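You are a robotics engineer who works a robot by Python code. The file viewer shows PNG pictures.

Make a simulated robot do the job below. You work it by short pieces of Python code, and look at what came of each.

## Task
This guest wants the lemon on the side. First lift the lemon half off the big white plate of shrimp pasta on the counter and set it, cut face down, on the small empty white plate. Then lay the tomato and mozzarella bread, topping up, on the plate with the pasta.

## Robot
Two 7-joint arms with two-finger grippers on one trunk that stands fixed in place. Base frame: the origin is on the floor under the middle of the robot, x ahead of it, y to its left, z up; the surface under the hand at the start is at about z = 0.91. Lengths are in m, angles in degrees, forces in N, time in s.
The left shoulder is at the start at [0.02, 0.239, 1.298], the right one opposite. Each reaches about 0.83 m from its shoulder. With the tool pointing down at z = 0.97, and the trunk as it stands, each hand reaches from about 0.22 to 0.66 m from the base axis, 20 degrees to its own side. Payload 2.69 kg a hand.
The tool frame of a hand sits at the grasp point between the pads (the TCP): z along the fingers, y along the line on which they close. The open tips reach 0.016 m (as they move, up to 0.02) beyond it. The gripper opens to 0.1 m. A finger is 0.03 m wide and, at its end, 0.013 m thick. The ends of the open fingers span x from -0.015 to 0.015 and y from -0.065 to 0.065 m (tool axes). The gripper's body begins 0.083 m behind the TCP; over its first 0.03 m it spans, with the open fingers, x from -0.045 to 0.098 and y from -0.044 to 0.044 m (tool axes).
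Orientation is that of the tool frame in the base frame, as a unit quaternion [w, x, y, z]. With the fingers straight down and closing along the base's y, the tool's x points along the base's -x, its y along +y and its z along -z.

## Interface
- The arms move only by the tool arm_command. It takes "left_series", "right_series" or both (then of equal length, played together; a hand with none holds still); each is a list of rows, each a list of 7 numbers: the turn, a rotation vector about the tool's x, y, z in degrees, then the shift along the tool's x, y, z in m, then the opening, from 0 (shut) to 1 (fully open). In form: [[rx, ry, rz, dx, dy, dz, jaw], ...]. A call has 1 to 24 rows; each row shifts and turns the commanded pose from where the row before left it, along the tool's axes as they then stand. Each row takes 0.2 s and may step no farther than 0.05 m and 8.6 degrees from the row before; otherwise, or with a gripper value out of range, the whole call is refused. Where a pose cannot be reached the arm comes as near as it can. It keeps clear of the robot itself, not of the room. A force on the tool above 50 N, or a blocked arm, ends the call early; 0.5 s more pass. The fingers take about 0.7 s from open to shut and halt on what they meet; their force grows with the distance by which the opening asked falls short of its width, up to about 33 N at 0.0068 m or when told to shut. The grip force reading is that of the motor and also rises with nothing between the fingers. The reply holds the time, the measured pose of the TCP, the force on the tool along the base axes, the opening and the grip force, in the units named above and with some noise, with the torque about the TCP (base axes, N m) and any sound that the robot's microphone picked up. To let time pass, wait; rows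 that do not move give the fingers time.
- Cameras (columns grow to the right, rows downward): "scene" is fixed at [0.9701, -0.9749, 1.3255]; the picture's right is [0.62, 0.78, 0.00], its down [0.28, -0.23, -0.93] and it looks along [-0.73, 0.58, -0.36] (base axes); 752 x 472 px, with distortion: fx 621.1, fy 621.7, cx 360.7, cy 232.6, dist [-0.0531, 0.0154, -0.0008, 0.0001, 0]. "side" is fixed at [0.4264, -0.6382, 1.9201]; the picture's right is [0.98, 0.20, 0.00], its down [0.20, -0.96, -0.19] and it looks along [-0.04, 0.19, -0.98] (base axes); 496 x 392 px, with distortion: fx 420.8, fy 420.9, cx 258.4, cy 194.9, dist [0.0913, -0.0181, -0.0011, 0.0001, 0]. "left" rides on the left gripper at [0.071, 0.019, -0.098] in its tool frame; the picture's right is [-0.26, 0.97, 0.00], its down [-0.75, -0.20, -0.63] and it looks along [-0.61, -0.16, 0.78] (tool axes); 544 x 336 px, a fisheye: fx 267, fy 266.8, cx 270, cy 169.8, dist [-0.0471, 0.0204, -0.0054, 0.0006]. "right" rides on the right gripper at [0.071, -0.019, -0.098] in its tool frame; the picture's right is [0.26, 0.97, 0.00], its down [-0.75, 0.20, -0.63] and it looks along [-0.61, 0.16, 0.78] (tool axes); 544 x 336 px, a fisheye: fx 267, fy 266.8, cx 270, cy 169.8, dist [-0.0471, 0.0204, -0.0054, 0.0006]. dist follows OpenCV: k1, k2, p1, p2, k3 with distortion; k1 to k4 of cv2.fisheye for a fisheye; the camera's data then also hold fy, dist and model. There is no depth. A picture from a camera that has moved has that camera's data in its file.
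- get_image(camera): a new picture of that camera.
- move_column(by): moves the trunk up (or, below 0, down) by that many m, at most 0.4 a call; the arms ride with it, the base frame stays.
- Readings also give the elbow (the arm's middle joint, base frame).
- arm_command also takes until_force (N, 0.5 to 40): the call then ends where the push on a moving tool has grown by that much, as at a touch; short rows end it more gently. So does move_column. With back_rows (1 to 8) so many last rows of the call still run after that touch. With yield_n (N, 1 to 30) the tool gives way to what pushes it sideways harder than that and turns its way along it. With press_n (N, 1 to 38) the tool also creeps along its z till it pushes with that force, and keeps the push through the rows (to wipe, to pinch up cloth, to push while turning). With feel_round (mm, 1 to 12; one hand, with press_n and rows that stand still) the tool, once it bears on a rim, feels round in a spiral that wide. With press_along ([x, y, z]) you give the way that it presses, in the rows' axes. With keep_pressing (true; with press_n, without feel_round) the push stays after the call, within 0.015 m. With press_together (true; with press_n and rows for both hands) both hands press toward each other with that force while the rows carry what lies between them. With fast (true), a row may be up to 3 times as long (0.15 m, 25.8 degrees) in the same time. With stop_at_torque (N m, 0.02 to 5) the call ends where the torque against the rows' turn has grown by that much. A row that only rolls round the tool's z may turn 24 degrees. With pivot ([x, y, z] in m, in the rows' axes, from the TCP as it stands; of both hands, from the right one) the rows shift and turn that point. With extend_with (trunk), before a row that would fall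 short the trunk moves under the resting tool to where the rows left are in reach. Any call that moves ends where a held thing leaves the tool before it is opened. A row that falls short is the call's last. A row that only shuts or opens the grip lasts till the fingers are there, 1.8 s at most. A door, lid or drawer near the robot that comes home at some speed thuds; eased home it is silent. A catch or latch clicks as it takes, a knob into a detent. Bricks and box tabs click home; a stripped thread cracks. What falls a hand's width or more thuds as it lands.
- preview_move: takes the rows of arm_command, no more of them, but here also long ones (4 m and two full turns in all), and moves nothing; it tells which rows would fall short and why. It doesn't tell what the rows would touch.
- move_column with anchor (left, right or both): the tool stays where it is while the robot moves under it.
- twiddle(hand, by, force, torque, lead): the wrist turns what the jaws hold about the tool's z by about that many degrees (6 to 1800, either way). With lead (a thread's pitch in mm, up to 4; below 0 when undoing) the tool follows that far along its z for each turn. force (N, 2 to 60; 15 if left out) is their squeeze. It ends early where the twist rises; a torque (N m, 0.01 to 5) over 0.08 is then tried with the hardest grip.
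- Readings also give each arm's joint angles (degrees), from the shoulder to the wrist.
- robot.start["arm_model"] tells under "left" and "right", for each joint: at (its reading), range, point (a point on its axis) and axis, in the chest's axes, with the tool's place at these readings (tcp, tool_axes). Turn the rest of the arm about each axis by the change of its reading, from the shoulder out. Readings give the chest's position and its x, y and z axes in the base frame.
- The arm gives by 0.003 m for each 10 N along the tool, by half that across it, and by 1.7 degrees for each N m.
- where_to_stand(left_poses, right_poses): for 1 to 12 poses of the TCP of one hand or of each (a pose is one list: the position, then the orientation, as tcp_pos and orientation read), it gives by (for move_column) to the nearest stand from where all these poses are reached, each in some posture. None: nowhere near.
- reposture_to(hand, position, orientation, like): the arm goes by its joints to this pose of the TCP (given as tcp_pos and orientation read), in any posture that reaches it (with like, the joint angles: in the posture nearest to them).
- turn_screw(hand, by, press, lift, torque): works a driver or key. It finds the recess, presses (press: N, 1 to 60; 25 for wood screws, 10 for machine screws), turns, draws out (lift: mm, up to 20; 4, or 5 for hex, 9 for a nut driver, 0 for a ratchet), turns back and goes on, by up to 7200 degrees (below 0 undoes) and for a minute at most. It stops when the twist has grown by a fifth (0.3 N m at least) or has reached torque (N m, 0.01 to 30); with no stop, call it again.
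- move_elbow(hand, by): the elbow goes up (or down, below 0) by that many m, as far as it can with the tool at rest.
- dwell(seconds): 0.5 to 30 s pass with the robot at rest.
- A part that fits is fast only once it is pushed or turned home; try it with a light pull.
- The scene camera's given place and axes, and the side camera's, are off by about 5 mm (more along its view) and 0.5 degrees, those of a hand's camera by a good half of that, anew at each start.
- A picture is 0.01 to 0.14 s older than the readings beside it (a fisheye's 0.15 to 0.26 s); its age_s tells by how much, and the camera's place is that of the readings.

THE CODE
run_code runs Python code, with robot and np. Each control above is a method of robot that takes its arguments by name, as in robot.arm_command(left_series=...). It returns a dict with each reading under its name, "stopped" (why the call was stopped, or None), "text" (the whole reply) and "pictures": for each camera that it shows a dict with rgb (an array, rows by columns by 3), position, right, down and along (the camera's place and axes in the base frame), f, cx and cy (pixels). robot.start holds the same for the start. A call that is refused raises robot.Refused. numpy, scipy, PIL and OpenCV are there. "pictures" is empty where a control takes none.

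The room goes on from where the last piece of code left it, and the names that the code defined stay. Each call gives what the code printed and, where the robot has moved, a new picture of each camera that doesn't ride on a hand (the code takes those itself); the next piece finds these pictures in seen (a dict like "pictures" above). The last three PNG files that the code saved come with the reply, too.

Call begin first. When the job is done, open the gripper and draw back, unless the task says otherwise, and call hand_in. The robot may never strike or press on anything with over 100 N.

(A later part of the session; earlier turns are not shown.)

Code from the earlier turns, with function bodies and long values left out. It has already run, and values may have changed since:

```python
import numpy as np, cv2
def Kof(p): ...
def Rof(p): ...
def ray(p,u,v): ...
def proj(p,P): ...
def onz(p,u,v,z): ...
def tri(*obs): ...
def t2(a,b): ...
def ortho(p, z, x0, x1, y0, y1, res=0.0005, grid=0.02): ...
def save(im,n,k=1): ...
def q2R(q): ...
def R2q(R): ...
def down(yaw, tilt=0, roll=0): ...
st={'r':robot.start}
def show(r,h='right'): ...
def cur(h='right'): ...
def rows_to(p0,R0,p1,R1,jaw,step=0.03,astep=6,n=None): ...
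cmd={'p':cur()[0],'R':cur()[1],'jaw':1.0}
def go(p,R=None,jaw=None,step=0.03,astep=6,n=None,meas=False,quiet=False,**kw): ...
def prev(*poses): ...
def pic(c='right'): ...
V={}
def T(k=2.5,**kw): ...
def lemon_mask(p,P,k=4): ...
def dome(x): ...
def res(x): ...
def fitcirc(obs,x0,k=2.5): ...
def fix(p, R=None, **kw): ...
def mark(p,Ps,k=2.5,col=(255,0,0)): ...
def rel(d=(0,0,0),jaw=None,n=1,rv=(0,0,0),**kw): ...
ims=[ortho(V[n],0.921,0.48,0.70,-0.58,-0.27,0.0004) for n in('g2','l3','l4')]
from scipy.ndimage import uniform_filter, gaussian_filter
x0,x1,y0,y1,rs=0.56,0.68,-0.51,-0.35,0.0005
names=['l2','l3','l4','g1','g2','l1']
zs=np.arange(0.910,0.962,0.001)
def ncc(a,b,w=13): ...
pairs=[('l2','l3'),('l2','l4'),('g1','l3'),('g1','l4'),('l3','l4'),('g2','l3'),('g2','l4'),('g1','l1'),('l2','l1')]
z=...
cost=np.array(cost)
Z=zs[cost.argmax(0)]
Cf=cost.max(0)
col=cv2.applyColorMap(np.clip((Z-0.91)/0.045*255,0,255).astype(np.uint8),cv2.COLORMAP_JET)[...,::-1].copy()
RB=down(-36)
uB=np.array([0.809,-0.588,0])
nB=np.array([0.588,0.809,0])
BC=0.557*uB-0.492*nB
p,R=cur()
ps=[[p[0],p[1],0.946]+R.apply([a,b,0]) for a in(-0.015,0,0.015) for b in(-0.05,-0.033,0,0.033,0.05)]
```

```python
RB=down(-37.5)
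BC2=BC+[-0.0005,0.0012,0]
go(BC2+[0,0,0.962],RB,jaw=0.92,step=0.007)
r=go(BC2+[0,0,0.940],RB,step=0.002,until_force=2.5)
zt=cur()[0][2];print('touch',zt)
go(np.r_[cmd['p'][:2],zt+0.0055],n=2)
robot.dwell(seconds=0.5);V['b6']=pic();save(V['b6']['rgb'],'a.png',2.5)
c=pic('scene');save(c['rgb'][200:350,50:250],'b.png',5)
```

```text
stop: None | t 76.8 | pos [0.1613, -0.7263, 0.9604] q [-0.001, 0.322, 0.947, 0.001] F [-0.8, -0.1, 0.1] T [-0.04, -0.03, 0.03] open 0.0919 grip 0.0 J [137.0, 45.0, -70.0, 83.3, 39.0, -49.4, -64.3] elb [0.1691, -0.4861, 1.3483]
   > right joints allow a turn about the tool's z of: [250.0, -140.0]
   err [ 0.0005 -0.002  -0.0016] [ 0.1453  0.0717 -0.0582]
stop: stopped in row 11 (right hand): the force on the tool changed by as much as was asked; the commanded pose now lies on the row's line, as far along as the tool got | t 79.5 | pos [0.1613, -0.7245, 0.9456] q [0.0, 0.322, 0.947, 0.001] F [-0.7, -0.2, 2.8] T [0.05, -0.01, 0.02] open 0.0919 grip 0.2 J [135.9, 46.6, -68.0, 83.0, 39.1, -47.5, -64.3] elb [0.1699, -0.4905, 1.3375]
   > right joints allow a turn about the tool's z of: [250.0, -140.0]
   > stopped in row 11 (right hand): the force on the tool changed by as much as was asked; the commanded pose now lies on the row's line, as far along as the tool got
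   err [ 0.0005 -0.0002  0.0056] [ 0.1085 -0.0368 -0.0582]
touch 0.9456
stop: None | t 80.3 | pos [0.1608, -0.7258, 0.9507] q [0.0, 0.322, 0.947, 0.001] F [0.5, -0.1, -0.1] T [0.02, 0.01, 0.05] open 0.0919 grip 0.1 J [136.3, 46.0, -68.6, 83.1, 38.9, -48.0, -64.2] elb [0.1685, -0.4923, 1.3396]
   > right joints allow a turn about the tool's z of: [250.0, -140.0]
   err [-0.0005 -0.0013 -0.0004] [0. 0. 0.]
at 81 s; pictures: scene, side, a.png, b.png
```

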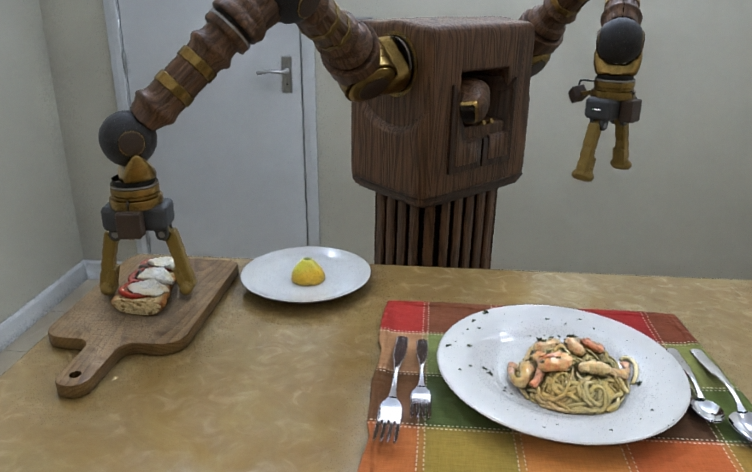

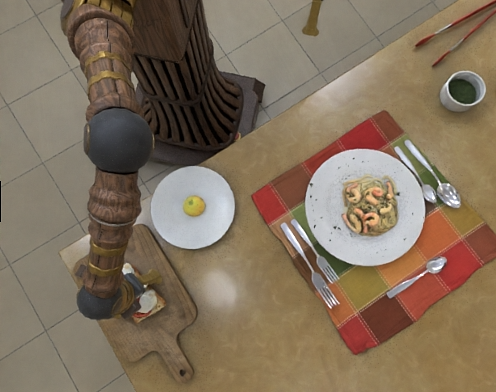

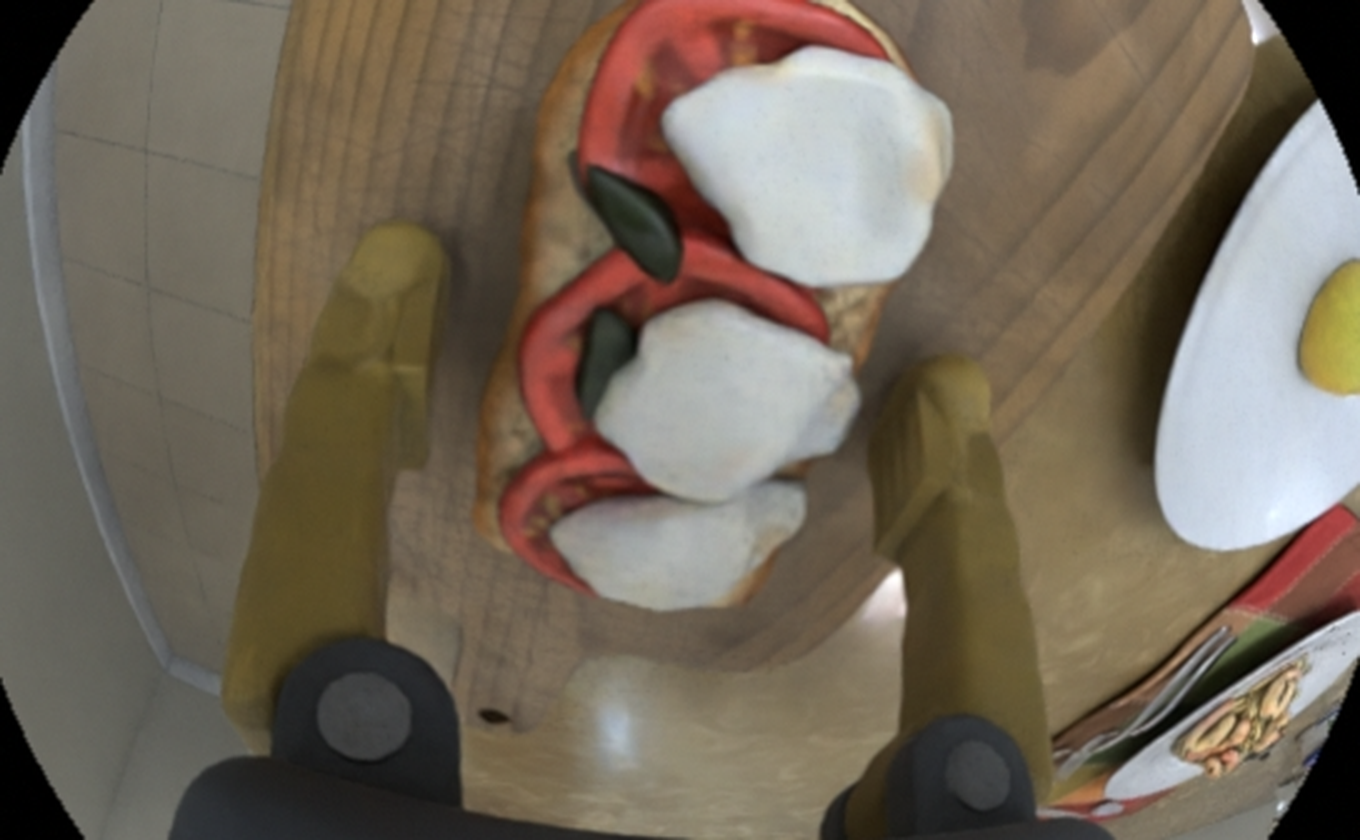

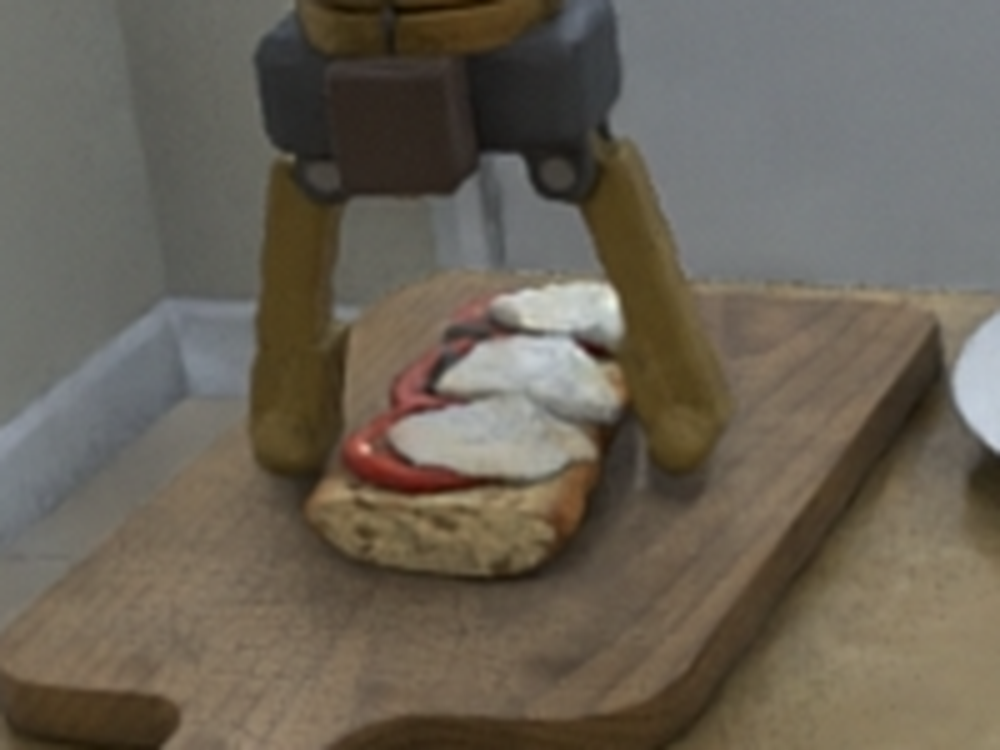

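```python
rel((0,0.002,0),jaw=0.80,n=3,quiet=True)
for j in(0.74,0.705,0.67,0.635,0.60):
    r=rel(jaw=j,n=2,quiet=True);print(j,r['right_opening'],r['right_grip_force'],r['right_force'],r['right_tcp_pos'])
    if r['right_grip_force']>6.5:break
robot.dwell(seconds=0.5);V['b7']=pic();save(V['b7']['rgb'],'a.png',2.5)
c=pic('scene');save(c['rgb'][200:350,50:250],'b.png',5)
```

```text
0.74 0.0741 0.0 [0.0, -0.4, 0.1] [0.1612, -0.724, 0.9495]
0.705 0.0708 0.1 [-0.4, 0.3, 0.2] [0.1626, -0.7259, 0.9487]
0.67 0.0667 0.3 [0.1, -0.2, -0.2] [0.1631, -0.7253, 0.95]
0.635 0.0624 1.6 [-0.4, 0.4, -0.6] [0.1631, -0.7251, 0.9496]
0.6 0.0597 2.2 [1.0, -0.4, 0.3] [0.1605, -0.7249, 0.9503]
at 86 s; pictures: scene, side, a.png, b.png
```

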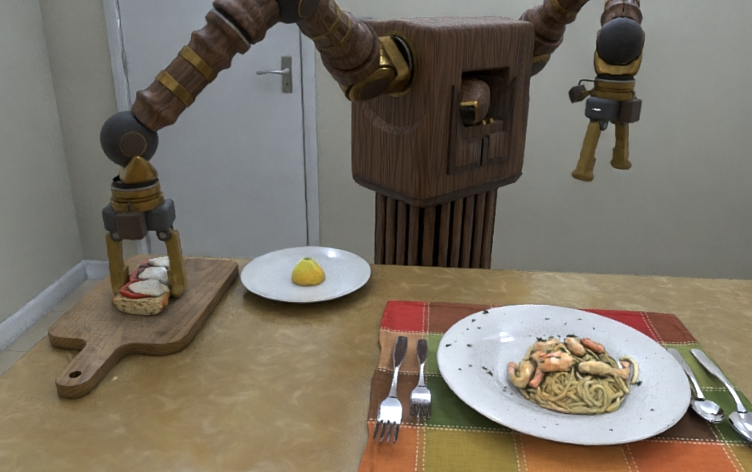

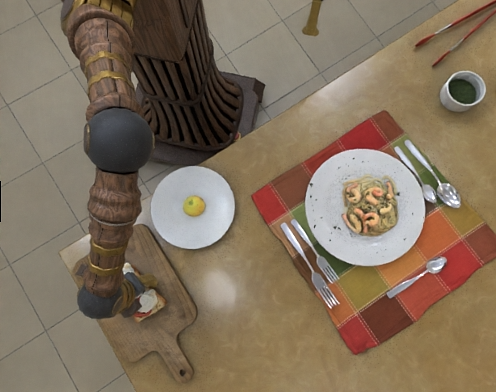

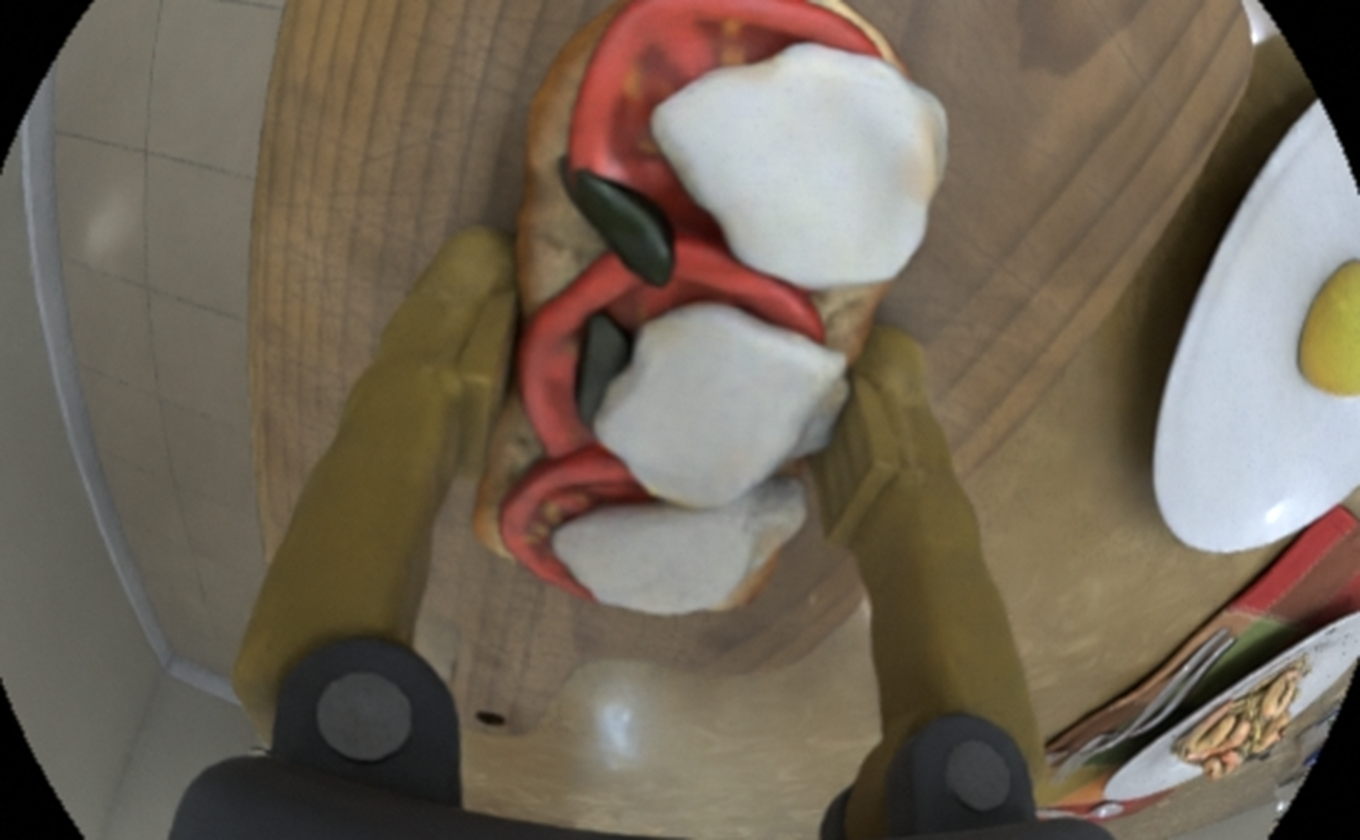

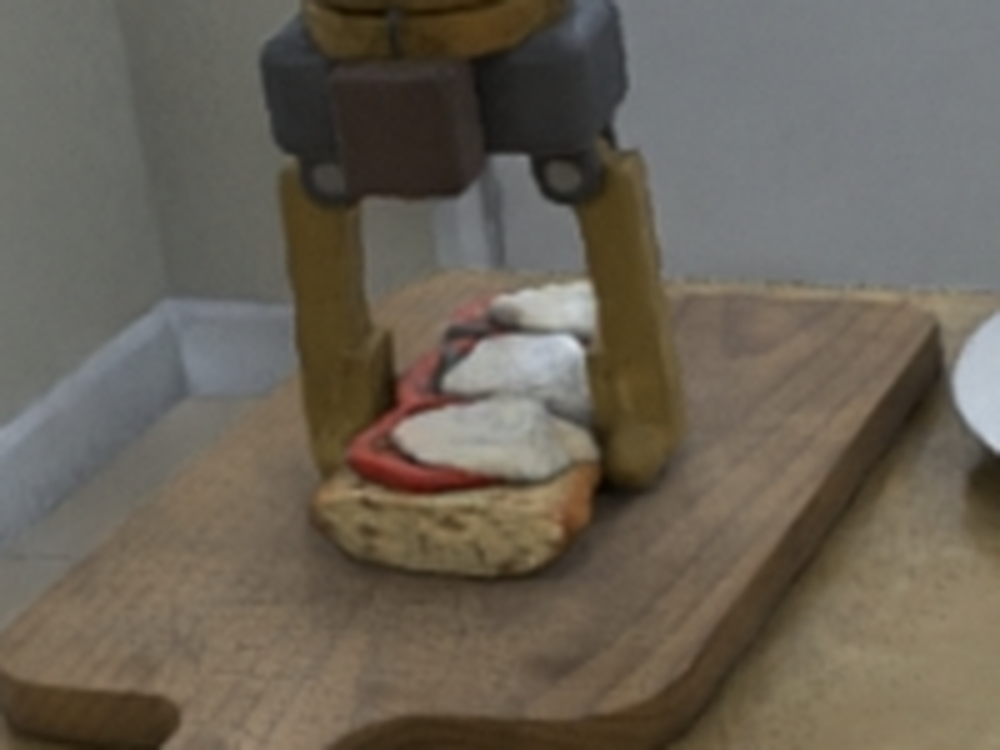

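```python
for j in(0.565,):
    r=rel(jaw=j,n=2,quiet=True);print(j,r['right_opening'],r['right_grip_force'],r['right_force'],r['right_tcp_pos'])
r=robot.dwell(seconds=1);st['r']=r;show(r);V['b8']=pic();save(V['b8']['rgb'],'a.png',2.5)
```

```text
0.565 0.0559 3.6 [0.3, 0.5, 0.2] [0.1625, -0.7247, 0.9503]
stop: None | t 87.6 | pos [0.1625, -0.7246, 0.9503] q [0.0, 0.322, 0.947, 0.0] F [-1.4, 1.0, -0.7] T [-0.02, 0.0, 0.02] open 0.0559 grip 3.2 J [136.3, 45.9, -68.5, 83.3, 38.8, -47.9, -64.0] elb [0.1704, -0.4879, 1.3403]
at 88 s; pictures: scene, side, a.png
```

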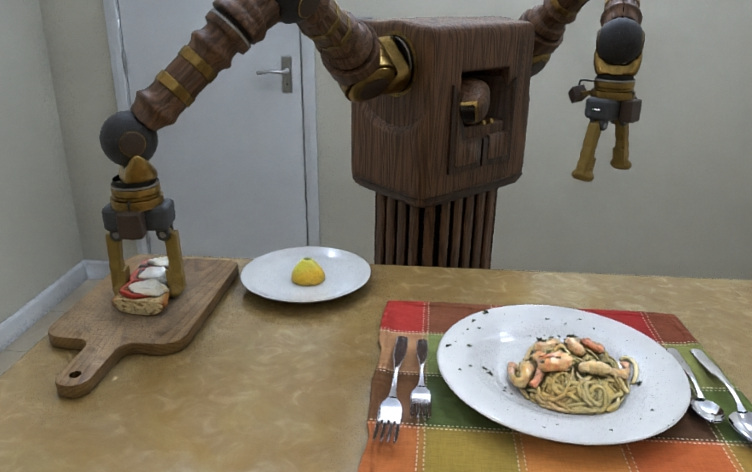

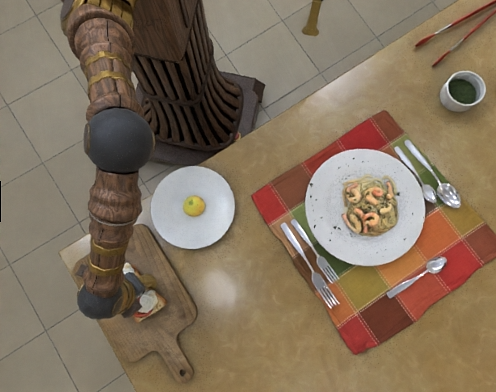

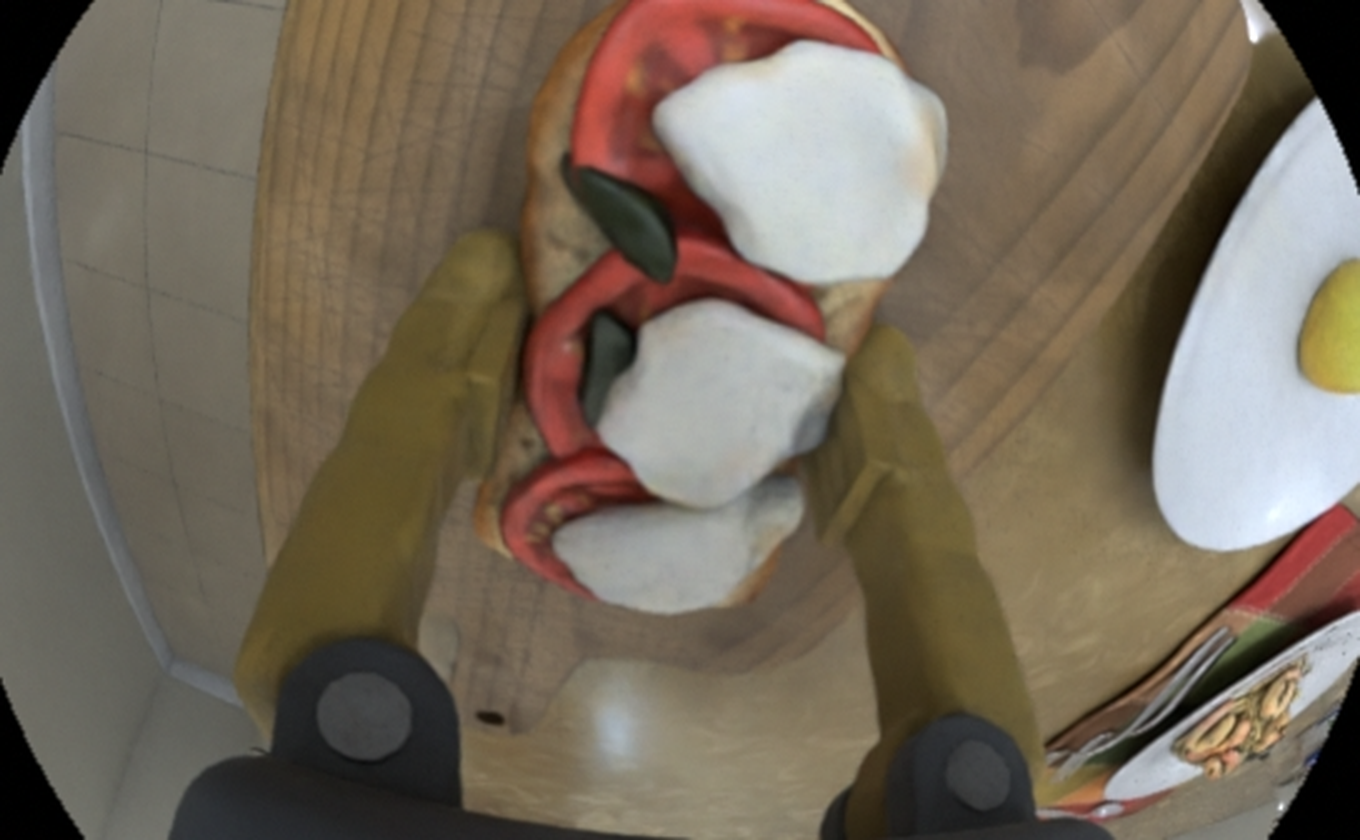

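```python
r=rel((0,0,-0.012),n=6)
r=robot.dwell(seconds=1.5);st['r']=r;show(r);V['b9']=pic();save(V['b9']['rgb'],'a.png',2.5)
c=pic('scene');save(c['rgb'][200:350,50:250],'b.png',5)
```

```text
stop: None | t 89.2 | pos [0.1618, -0.7248, 0.9618] q [0.0, 0.322, 0.947, 0.0] F [0.5, -0.1, -0.8] T [0.01, 0.01, 0.0] open 0.0559 grip 2.8 J [137.5, 44.8, -69.9, 83.7, 38.5, -49.0, -63.9] elb [0.1685, -0.4837, 1.3461]
   > right joints allow a turn about the tool's z of: [250.0, -140.0]
   err [-0.0007 -0.0019 -0.0013] [-0.1085  0.0369  0.    ]
stop: None | t 90.7 | pos [0.1619, -0.7249, 0.9619] q [0.0, 0.322, 0.947, 0.0] F [-0.2, 0.5, -1.2] T [-0.05, 0.02, 0.02] open 0.0559 grip 3.4 J [137.5, 44.8, -69.9, 83.7, 38.5, -49.0, -63.9] elb [0.1685, -0.4837, 1.3461]
at 91 s; pictures: scene, side, a.png, b.png
```

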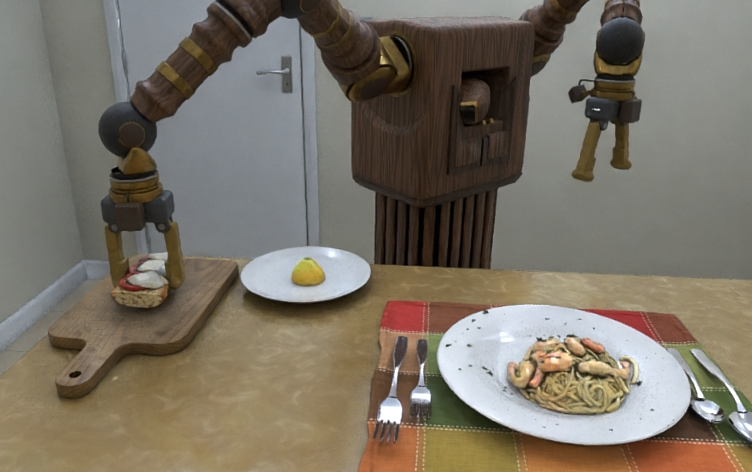

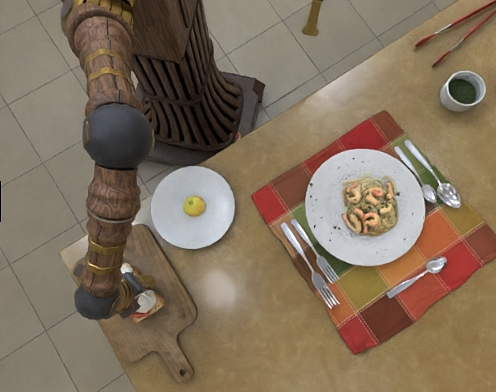

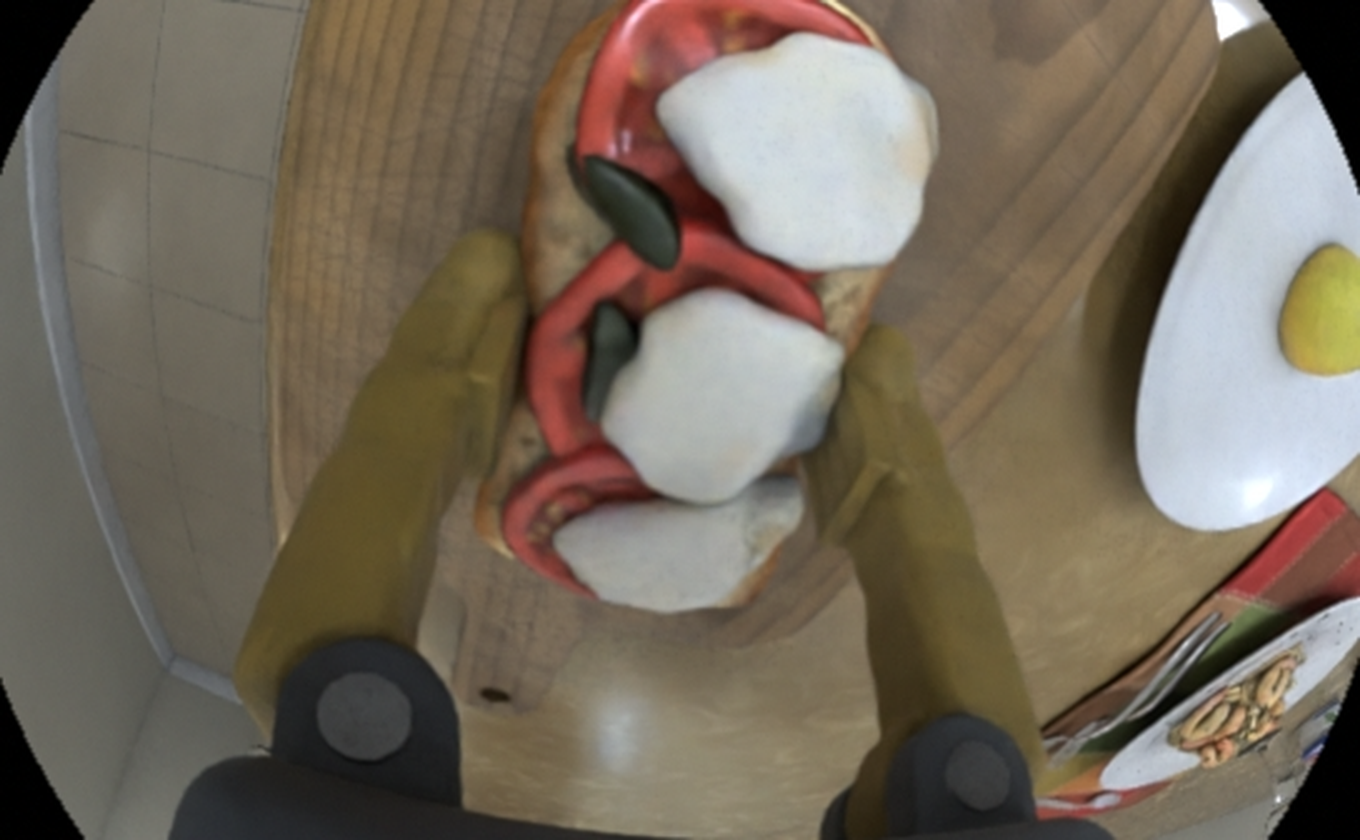

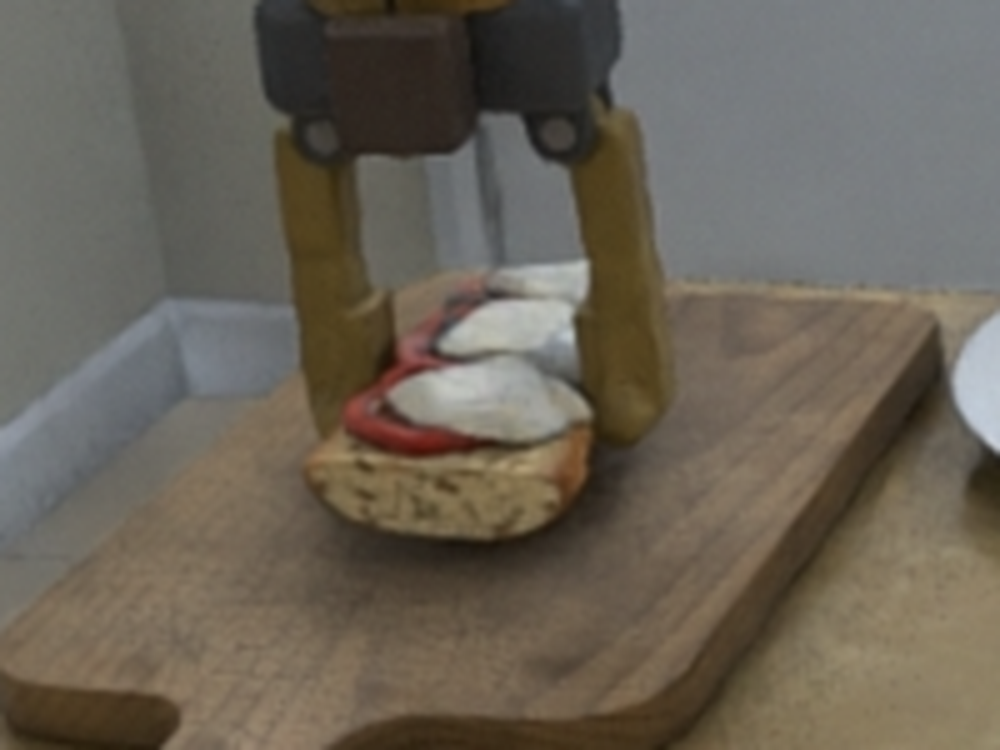

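```python
r=rel((0,0,-0.018),n=6,quiet=True)
robot.dwell(seconds=0.5);V['b10']=pic()
r=robot.dwell(seconds=3);st['r']=r;show(r);V['b11']=pic()
def flow(a,b,pts):
    ga,gb=[cv2.cvtColor(x['rgb'],cv2.COLOR_RGB2GRAY) for x in(a,b)]
    p0=np.float32(pts).reshape(-1,1,2);p1,s,e=cv2.calcOpticalFlowPyrLK(ga,gb,p0,None,winSize=(25,25))
    return (p1-p0).reshape(-1,2).round(1).tolist()
fp=[(265,42),(252,85),(245,140),(280,198),(225,215),(325,108)]
print(flow(V['b9'],V['b10'],fp));print(flow(V['b10'],V['b11'],fp))
save(V['b11']['rgb'],'a.png',2)
c=pic('scene');save(c['rgb'][200:350,50:250],'b.png',4)
```

```text
stop: None | t 95.7 | pos [0.1612, -0.7247, 0.9785] q [0.0, 0.322, 0.947, 0.0] F [-0.2, -0.2, -1.3] T [-0.02, 0.0, 0.01] open 0.0559 grip 2.7 J [138.9, 43.2, -71.8, 83.8, 37.8, -51.0, -63.5] elb [0.17, -0.4796, 1.3575]
[[0.30000001192092896, -0.5], [-0.20000000298023224, -0.6000000238418579], [0.20000000298023224, -0.20000000298023224], [0.20000000298023224, 0.10000000149011612], [0.10000000149011612, 0.0], [0.30000001192092896, -0.6000000238418579]]
[[-1.0, 0.4000000059604645], [0.699999988079071, 0.4000000059604645], [0.10000000149011612, -0.5], [-2.9000000953674316, -0.30000001192092896], [-0.6000000238418579, -0.20000000298023224], [0.10000000149011612, 0.4000000059604645]]
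at 96 s; pictures: scene, side, a.png, b.png
```

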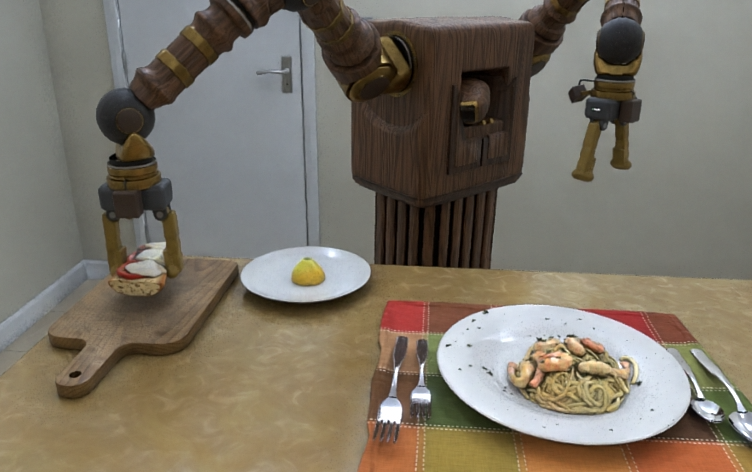

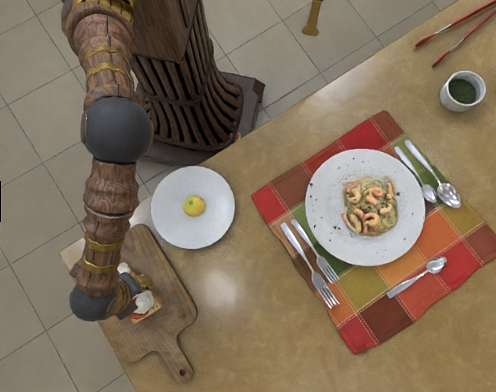

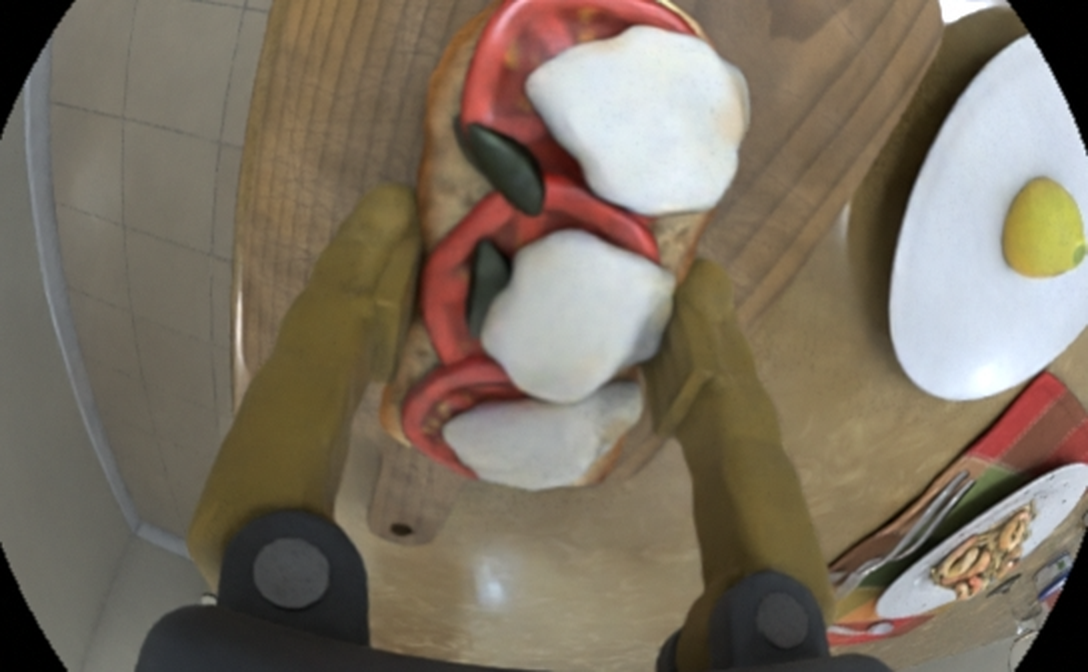

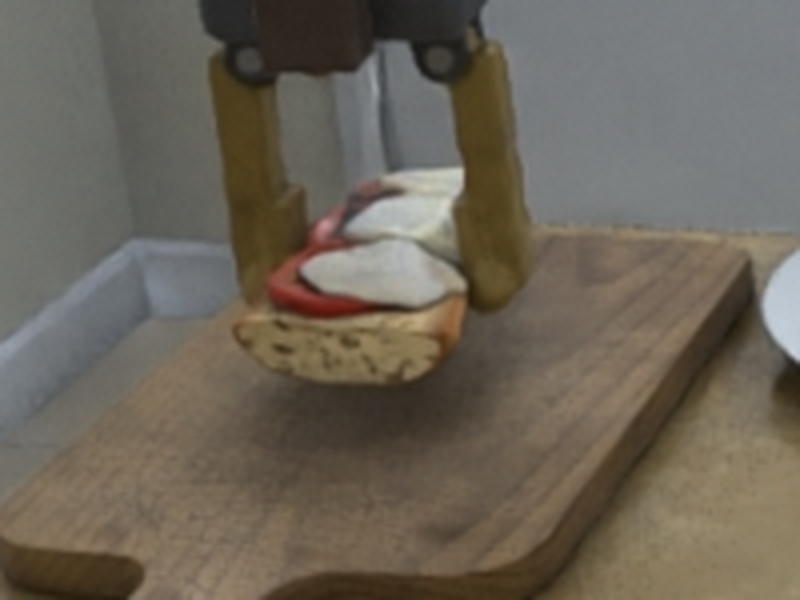

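```python
RD=down(-76,0,10);axd=-RD.apply([0,0,1]);print(axd)
PD=np.array([0.5497,-0.4511,0.928])+axd*0.021;print(PD)
prev(([0.162,-0.725,0.995],RB),([0.40,-0.58,0.995],down(-60)),(PD+[-0.003,0,0.04],RD),(PD,RD))
go([0.162,-0.725,0.995],step=0.005,quiet=True)
r=go([0.40,-0.58,0.995],down(-60),step=0.0118)
V['c1']=pic();print(flow(V['b11'],V['c1'],fp))
if not r['stopped'] and r['right_grip_force']>2:
    r=go(PD+[-0.003,0,0.04],RD,step=0.009)
robot.dwell(seconds=0.5);V['c2']=pic();save(V['c2']['rgb'],'a.png',2.5)
c=pic('scene');save(c['rgb'][250:450,400:650],'b.png',4)
```

```text
[0.1685 0.042  0.9848]
[ 0.5532 -0.4502  0.9487]
7 every row is in reach
stop: None | t 102.0 | pos [0.3997, -0.5815, 0.9935] q [-0.002, 0.502, 0.865, 0.0] F [0.0, -0.2, -1.2] T [-0.01, 0.0, -0.02] open 0.0559 grip 2.9 J [122.2, 12.9, -54.8, 85.5, 48.9, -57.0, -15.4] elb [0.2876, -0.3381, 1.3502]
   > right joints allow a turn about the tool's z of: [190.0, -220.0]
   err [-0.0003 -0.0015 -0.0015] [ 0.1146  0.1985 -0.2572]
[[3.5, 1.5], [2.0999999046325684, -0.6000000238418579], [2.0999999046325684, 0.10000000149011612], [8.100000381469727, 0.4000000059604645], [1.0, -0.10000000149011612], [2.5999999046325684, 0.30000001192092896]]
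stop: None | t 107.1 | pos [0.5505, -0.4541, 0.9881] q [-0.053, 0.612, 0.786, -0.068] F [-0.3, 0.5, -1.8] T [-0.04, 0.03, 0.0] open 0.0559 grip 2.6 J [105.5, 0.4, -54.3, 53.1, 46.9, -77.9, 34.7] elb [0.3343, -0.2612, 1.2722]
   > right joints allow a turn about the tool's z of: [130.0, -230.0]
   err [ 0.0003 -0.0039 -0.0006] [ 0.0308 -0.1027  0.1891]
at 108 s; pictures: scene, side, a.png, b.png
```

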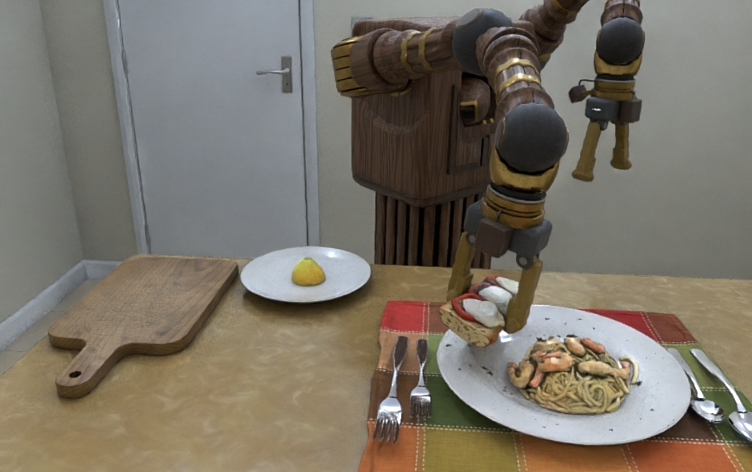

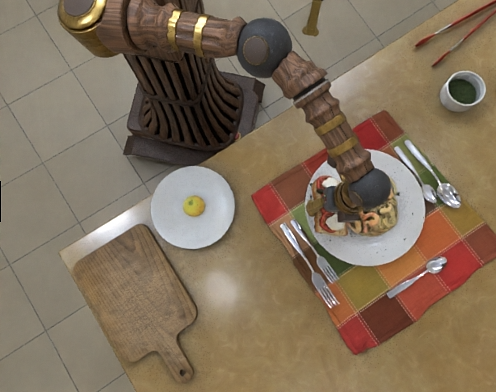

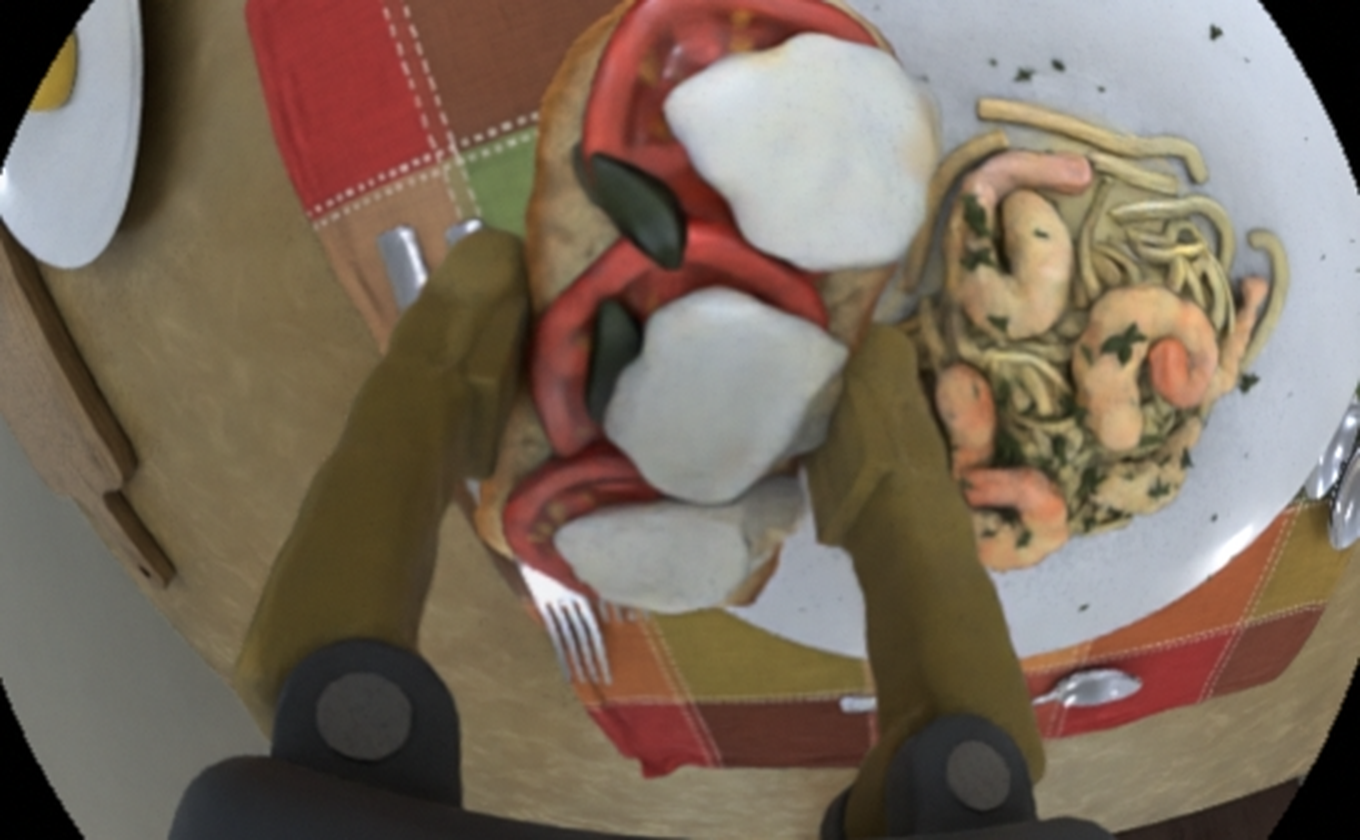

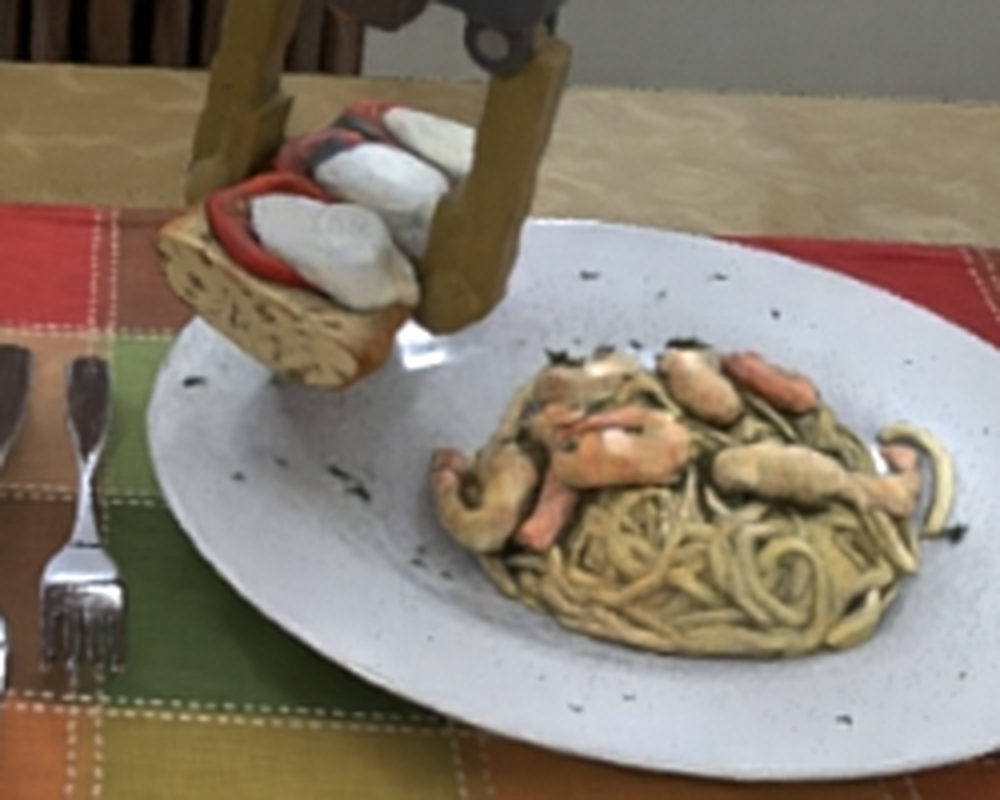

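```python
off=np.array([0,0.003,0])
go(PD+off+[-0.001,0,0.014],RD,step=0.004)
robot.dwell(seconds=0.5);V['c3']=pic();save(V['c3']['rgb'],'a.png',2.5)
c=pic('scene');save(c['rgb'][250:450,400:650],'b.png',4)
c=pic('side');save(c['rgb'][140:280,290:440],'c.png',6)
```

```text
stop: None | t 109.3 | pos [0.5521, -0.4502, 0.9619] q [-0.053, 0.612, 0.786, -0.069] F [0.5, 0.3, -0.8] T [0.0, -0.02, -0.01] open 0.0559 grip 2.8 J [102.8, 0.7, -53.0, 51.8, 47.3, -76.0, 36.0] elb [0.3353, -0.2649, 1.254]
   > right joints allow a turn about the tool's z of: [130.0, -230.0]
   err [-0.0001 -0.003  -0.0008] [-0.0592 -0.0324  0.1952]
at 110 s; pictures: scene, side, a.png, b.png, c.png
```

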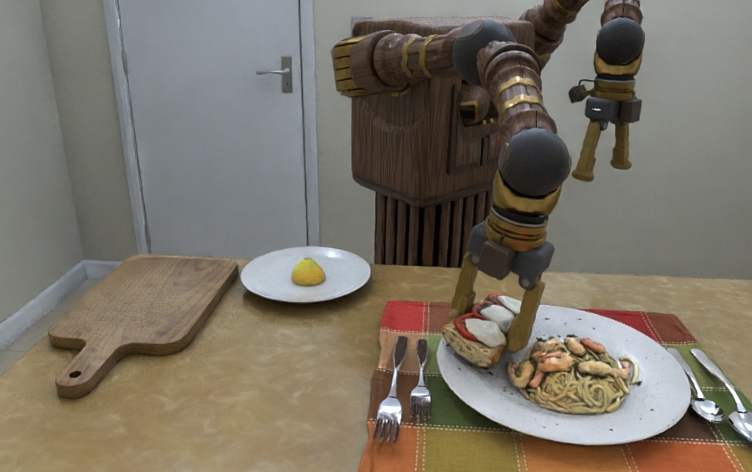

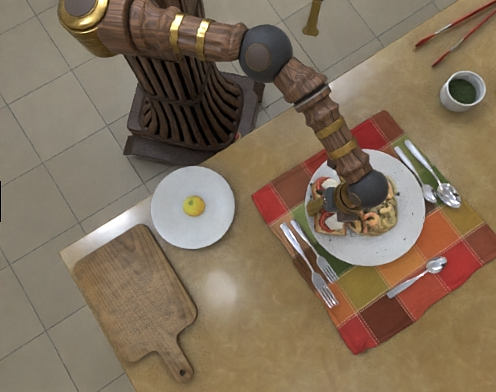

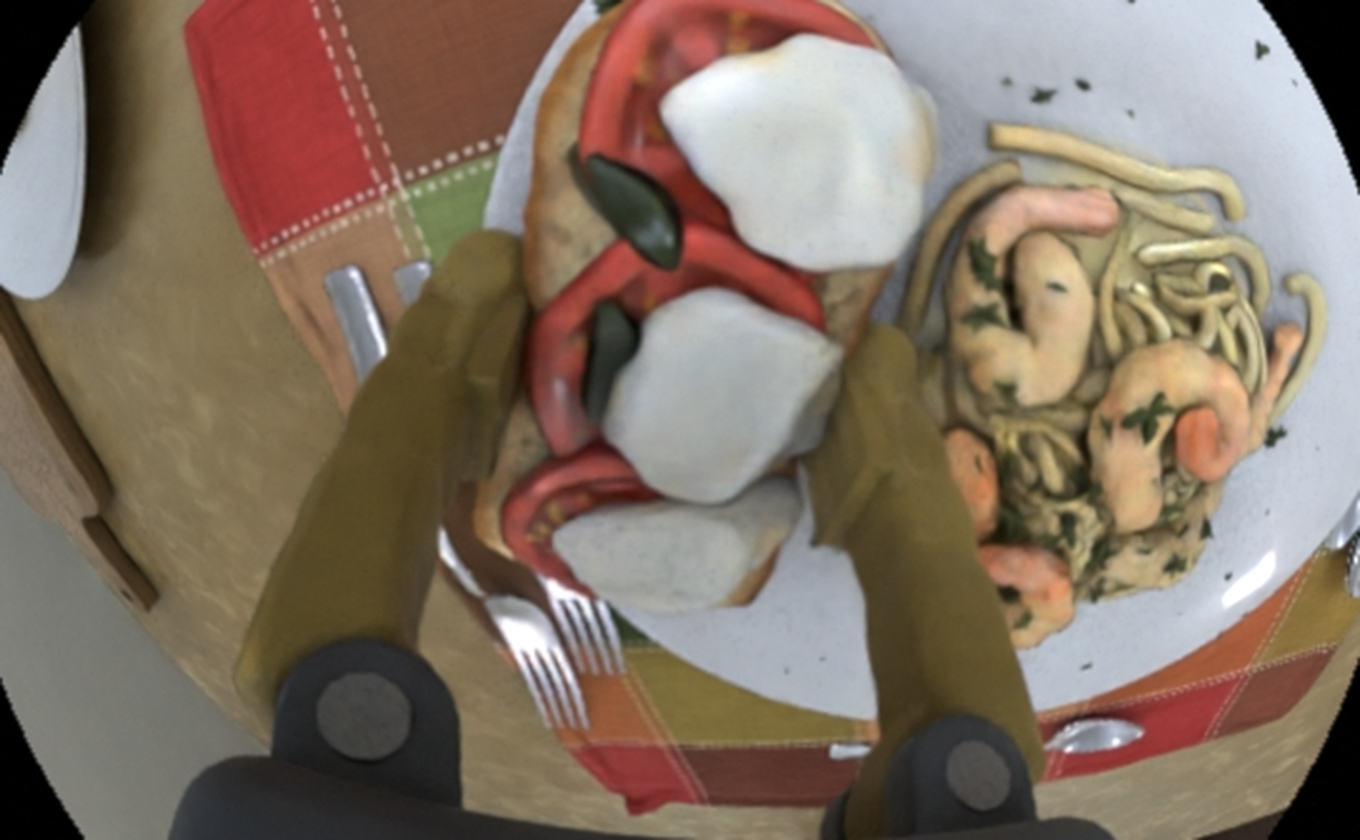

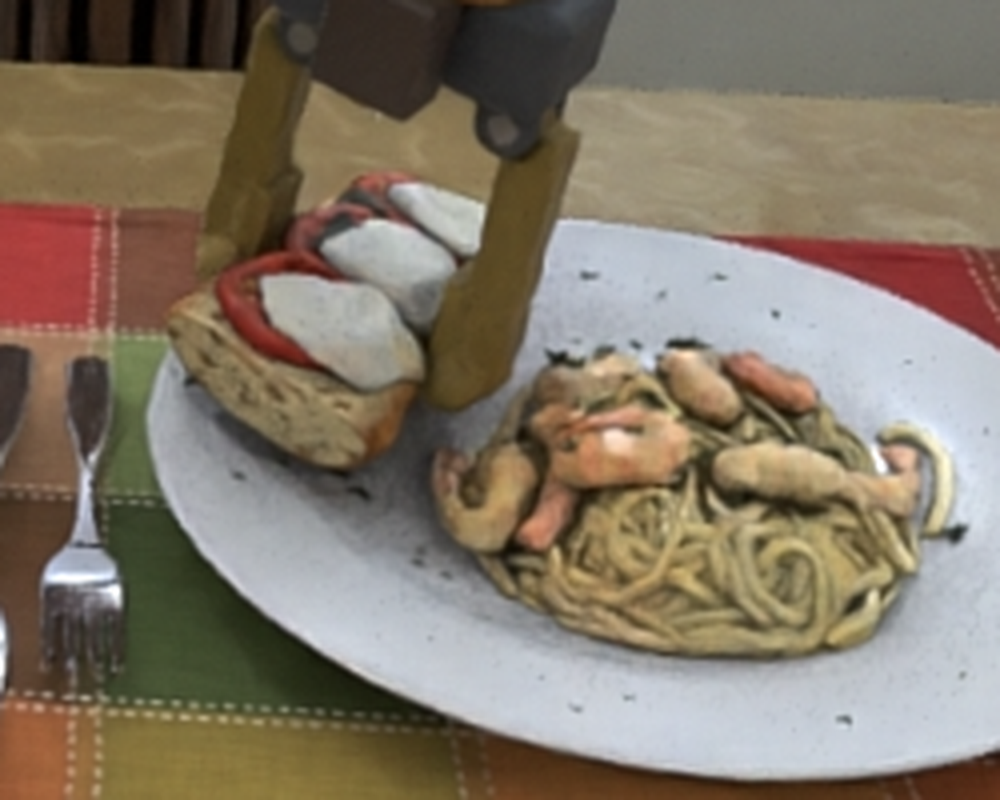

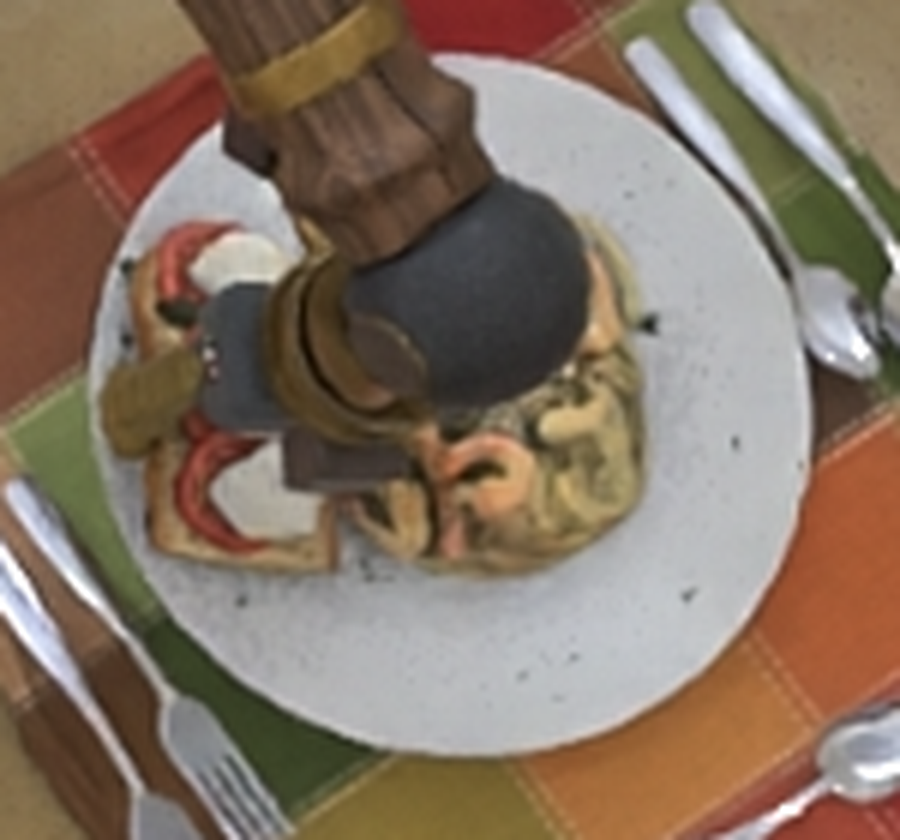

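```python
r=robot.dwell(seconds=1);print('F0',r['right_force'])
r=go(PD+off+[0,0,-0.002],RD,step=0.0015,until_force=2.0)
r=robot.dwell(seconds=1);st['r']=r;show(r)
V['c4']=pic();save(V['c4']['rgb'],'a.png',2.5)
c=pic('scene');save(c['rgb'][250:450,400:650],'b.png',4)
```

```text
F0 [-0.1, 0.2, -1.6]
stop: stopped in row 11 (right hand): the force on the tool changed by as much as was asked; the commanded pose now lies on the row's line, as far along as the tool got | t 113.9 | pos [0.5524, -0.4509, 0.9472] q [-0.053, 0.612, 0.786, -0.07] F [0.9, -0.6, 0.2] T [-0.02, 0.02, 0.05] open 0.0559 grip 2.8 J [101.0, 1.0, -53.1, 50.9, 48.3, -75.1, 36.1] elb [0.3392, -0.2695, 1.2487]
   > right joints allow a turn about the tool's z of: [130.0, -230.0]
   > stopped in row 11 (right hand): the force on the tool changed by as much as was asked; the commanded pose now lies on the row's line, as far along as the tool got
   err [-0.0008 -0.0037  0.0005] [-0.1492  0.0379  0.2013]
stop: None | t 114.9 | pos [0.5521, -0.4507, 0.9471] q [-0.053, 0.612, 0.786, -0.07] F [0.3, -0.4, 0.4] T [0.02, -0.01, 0.02] open 0.0559 grip 3.3 J [101.0, 0.9, -53.0, 51.1, 48.3, -75.0, 36.1] elb [0.3392, -0.2695, 1.2487]
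at 115 s; pictures: scene, side, a.png, b.png
```

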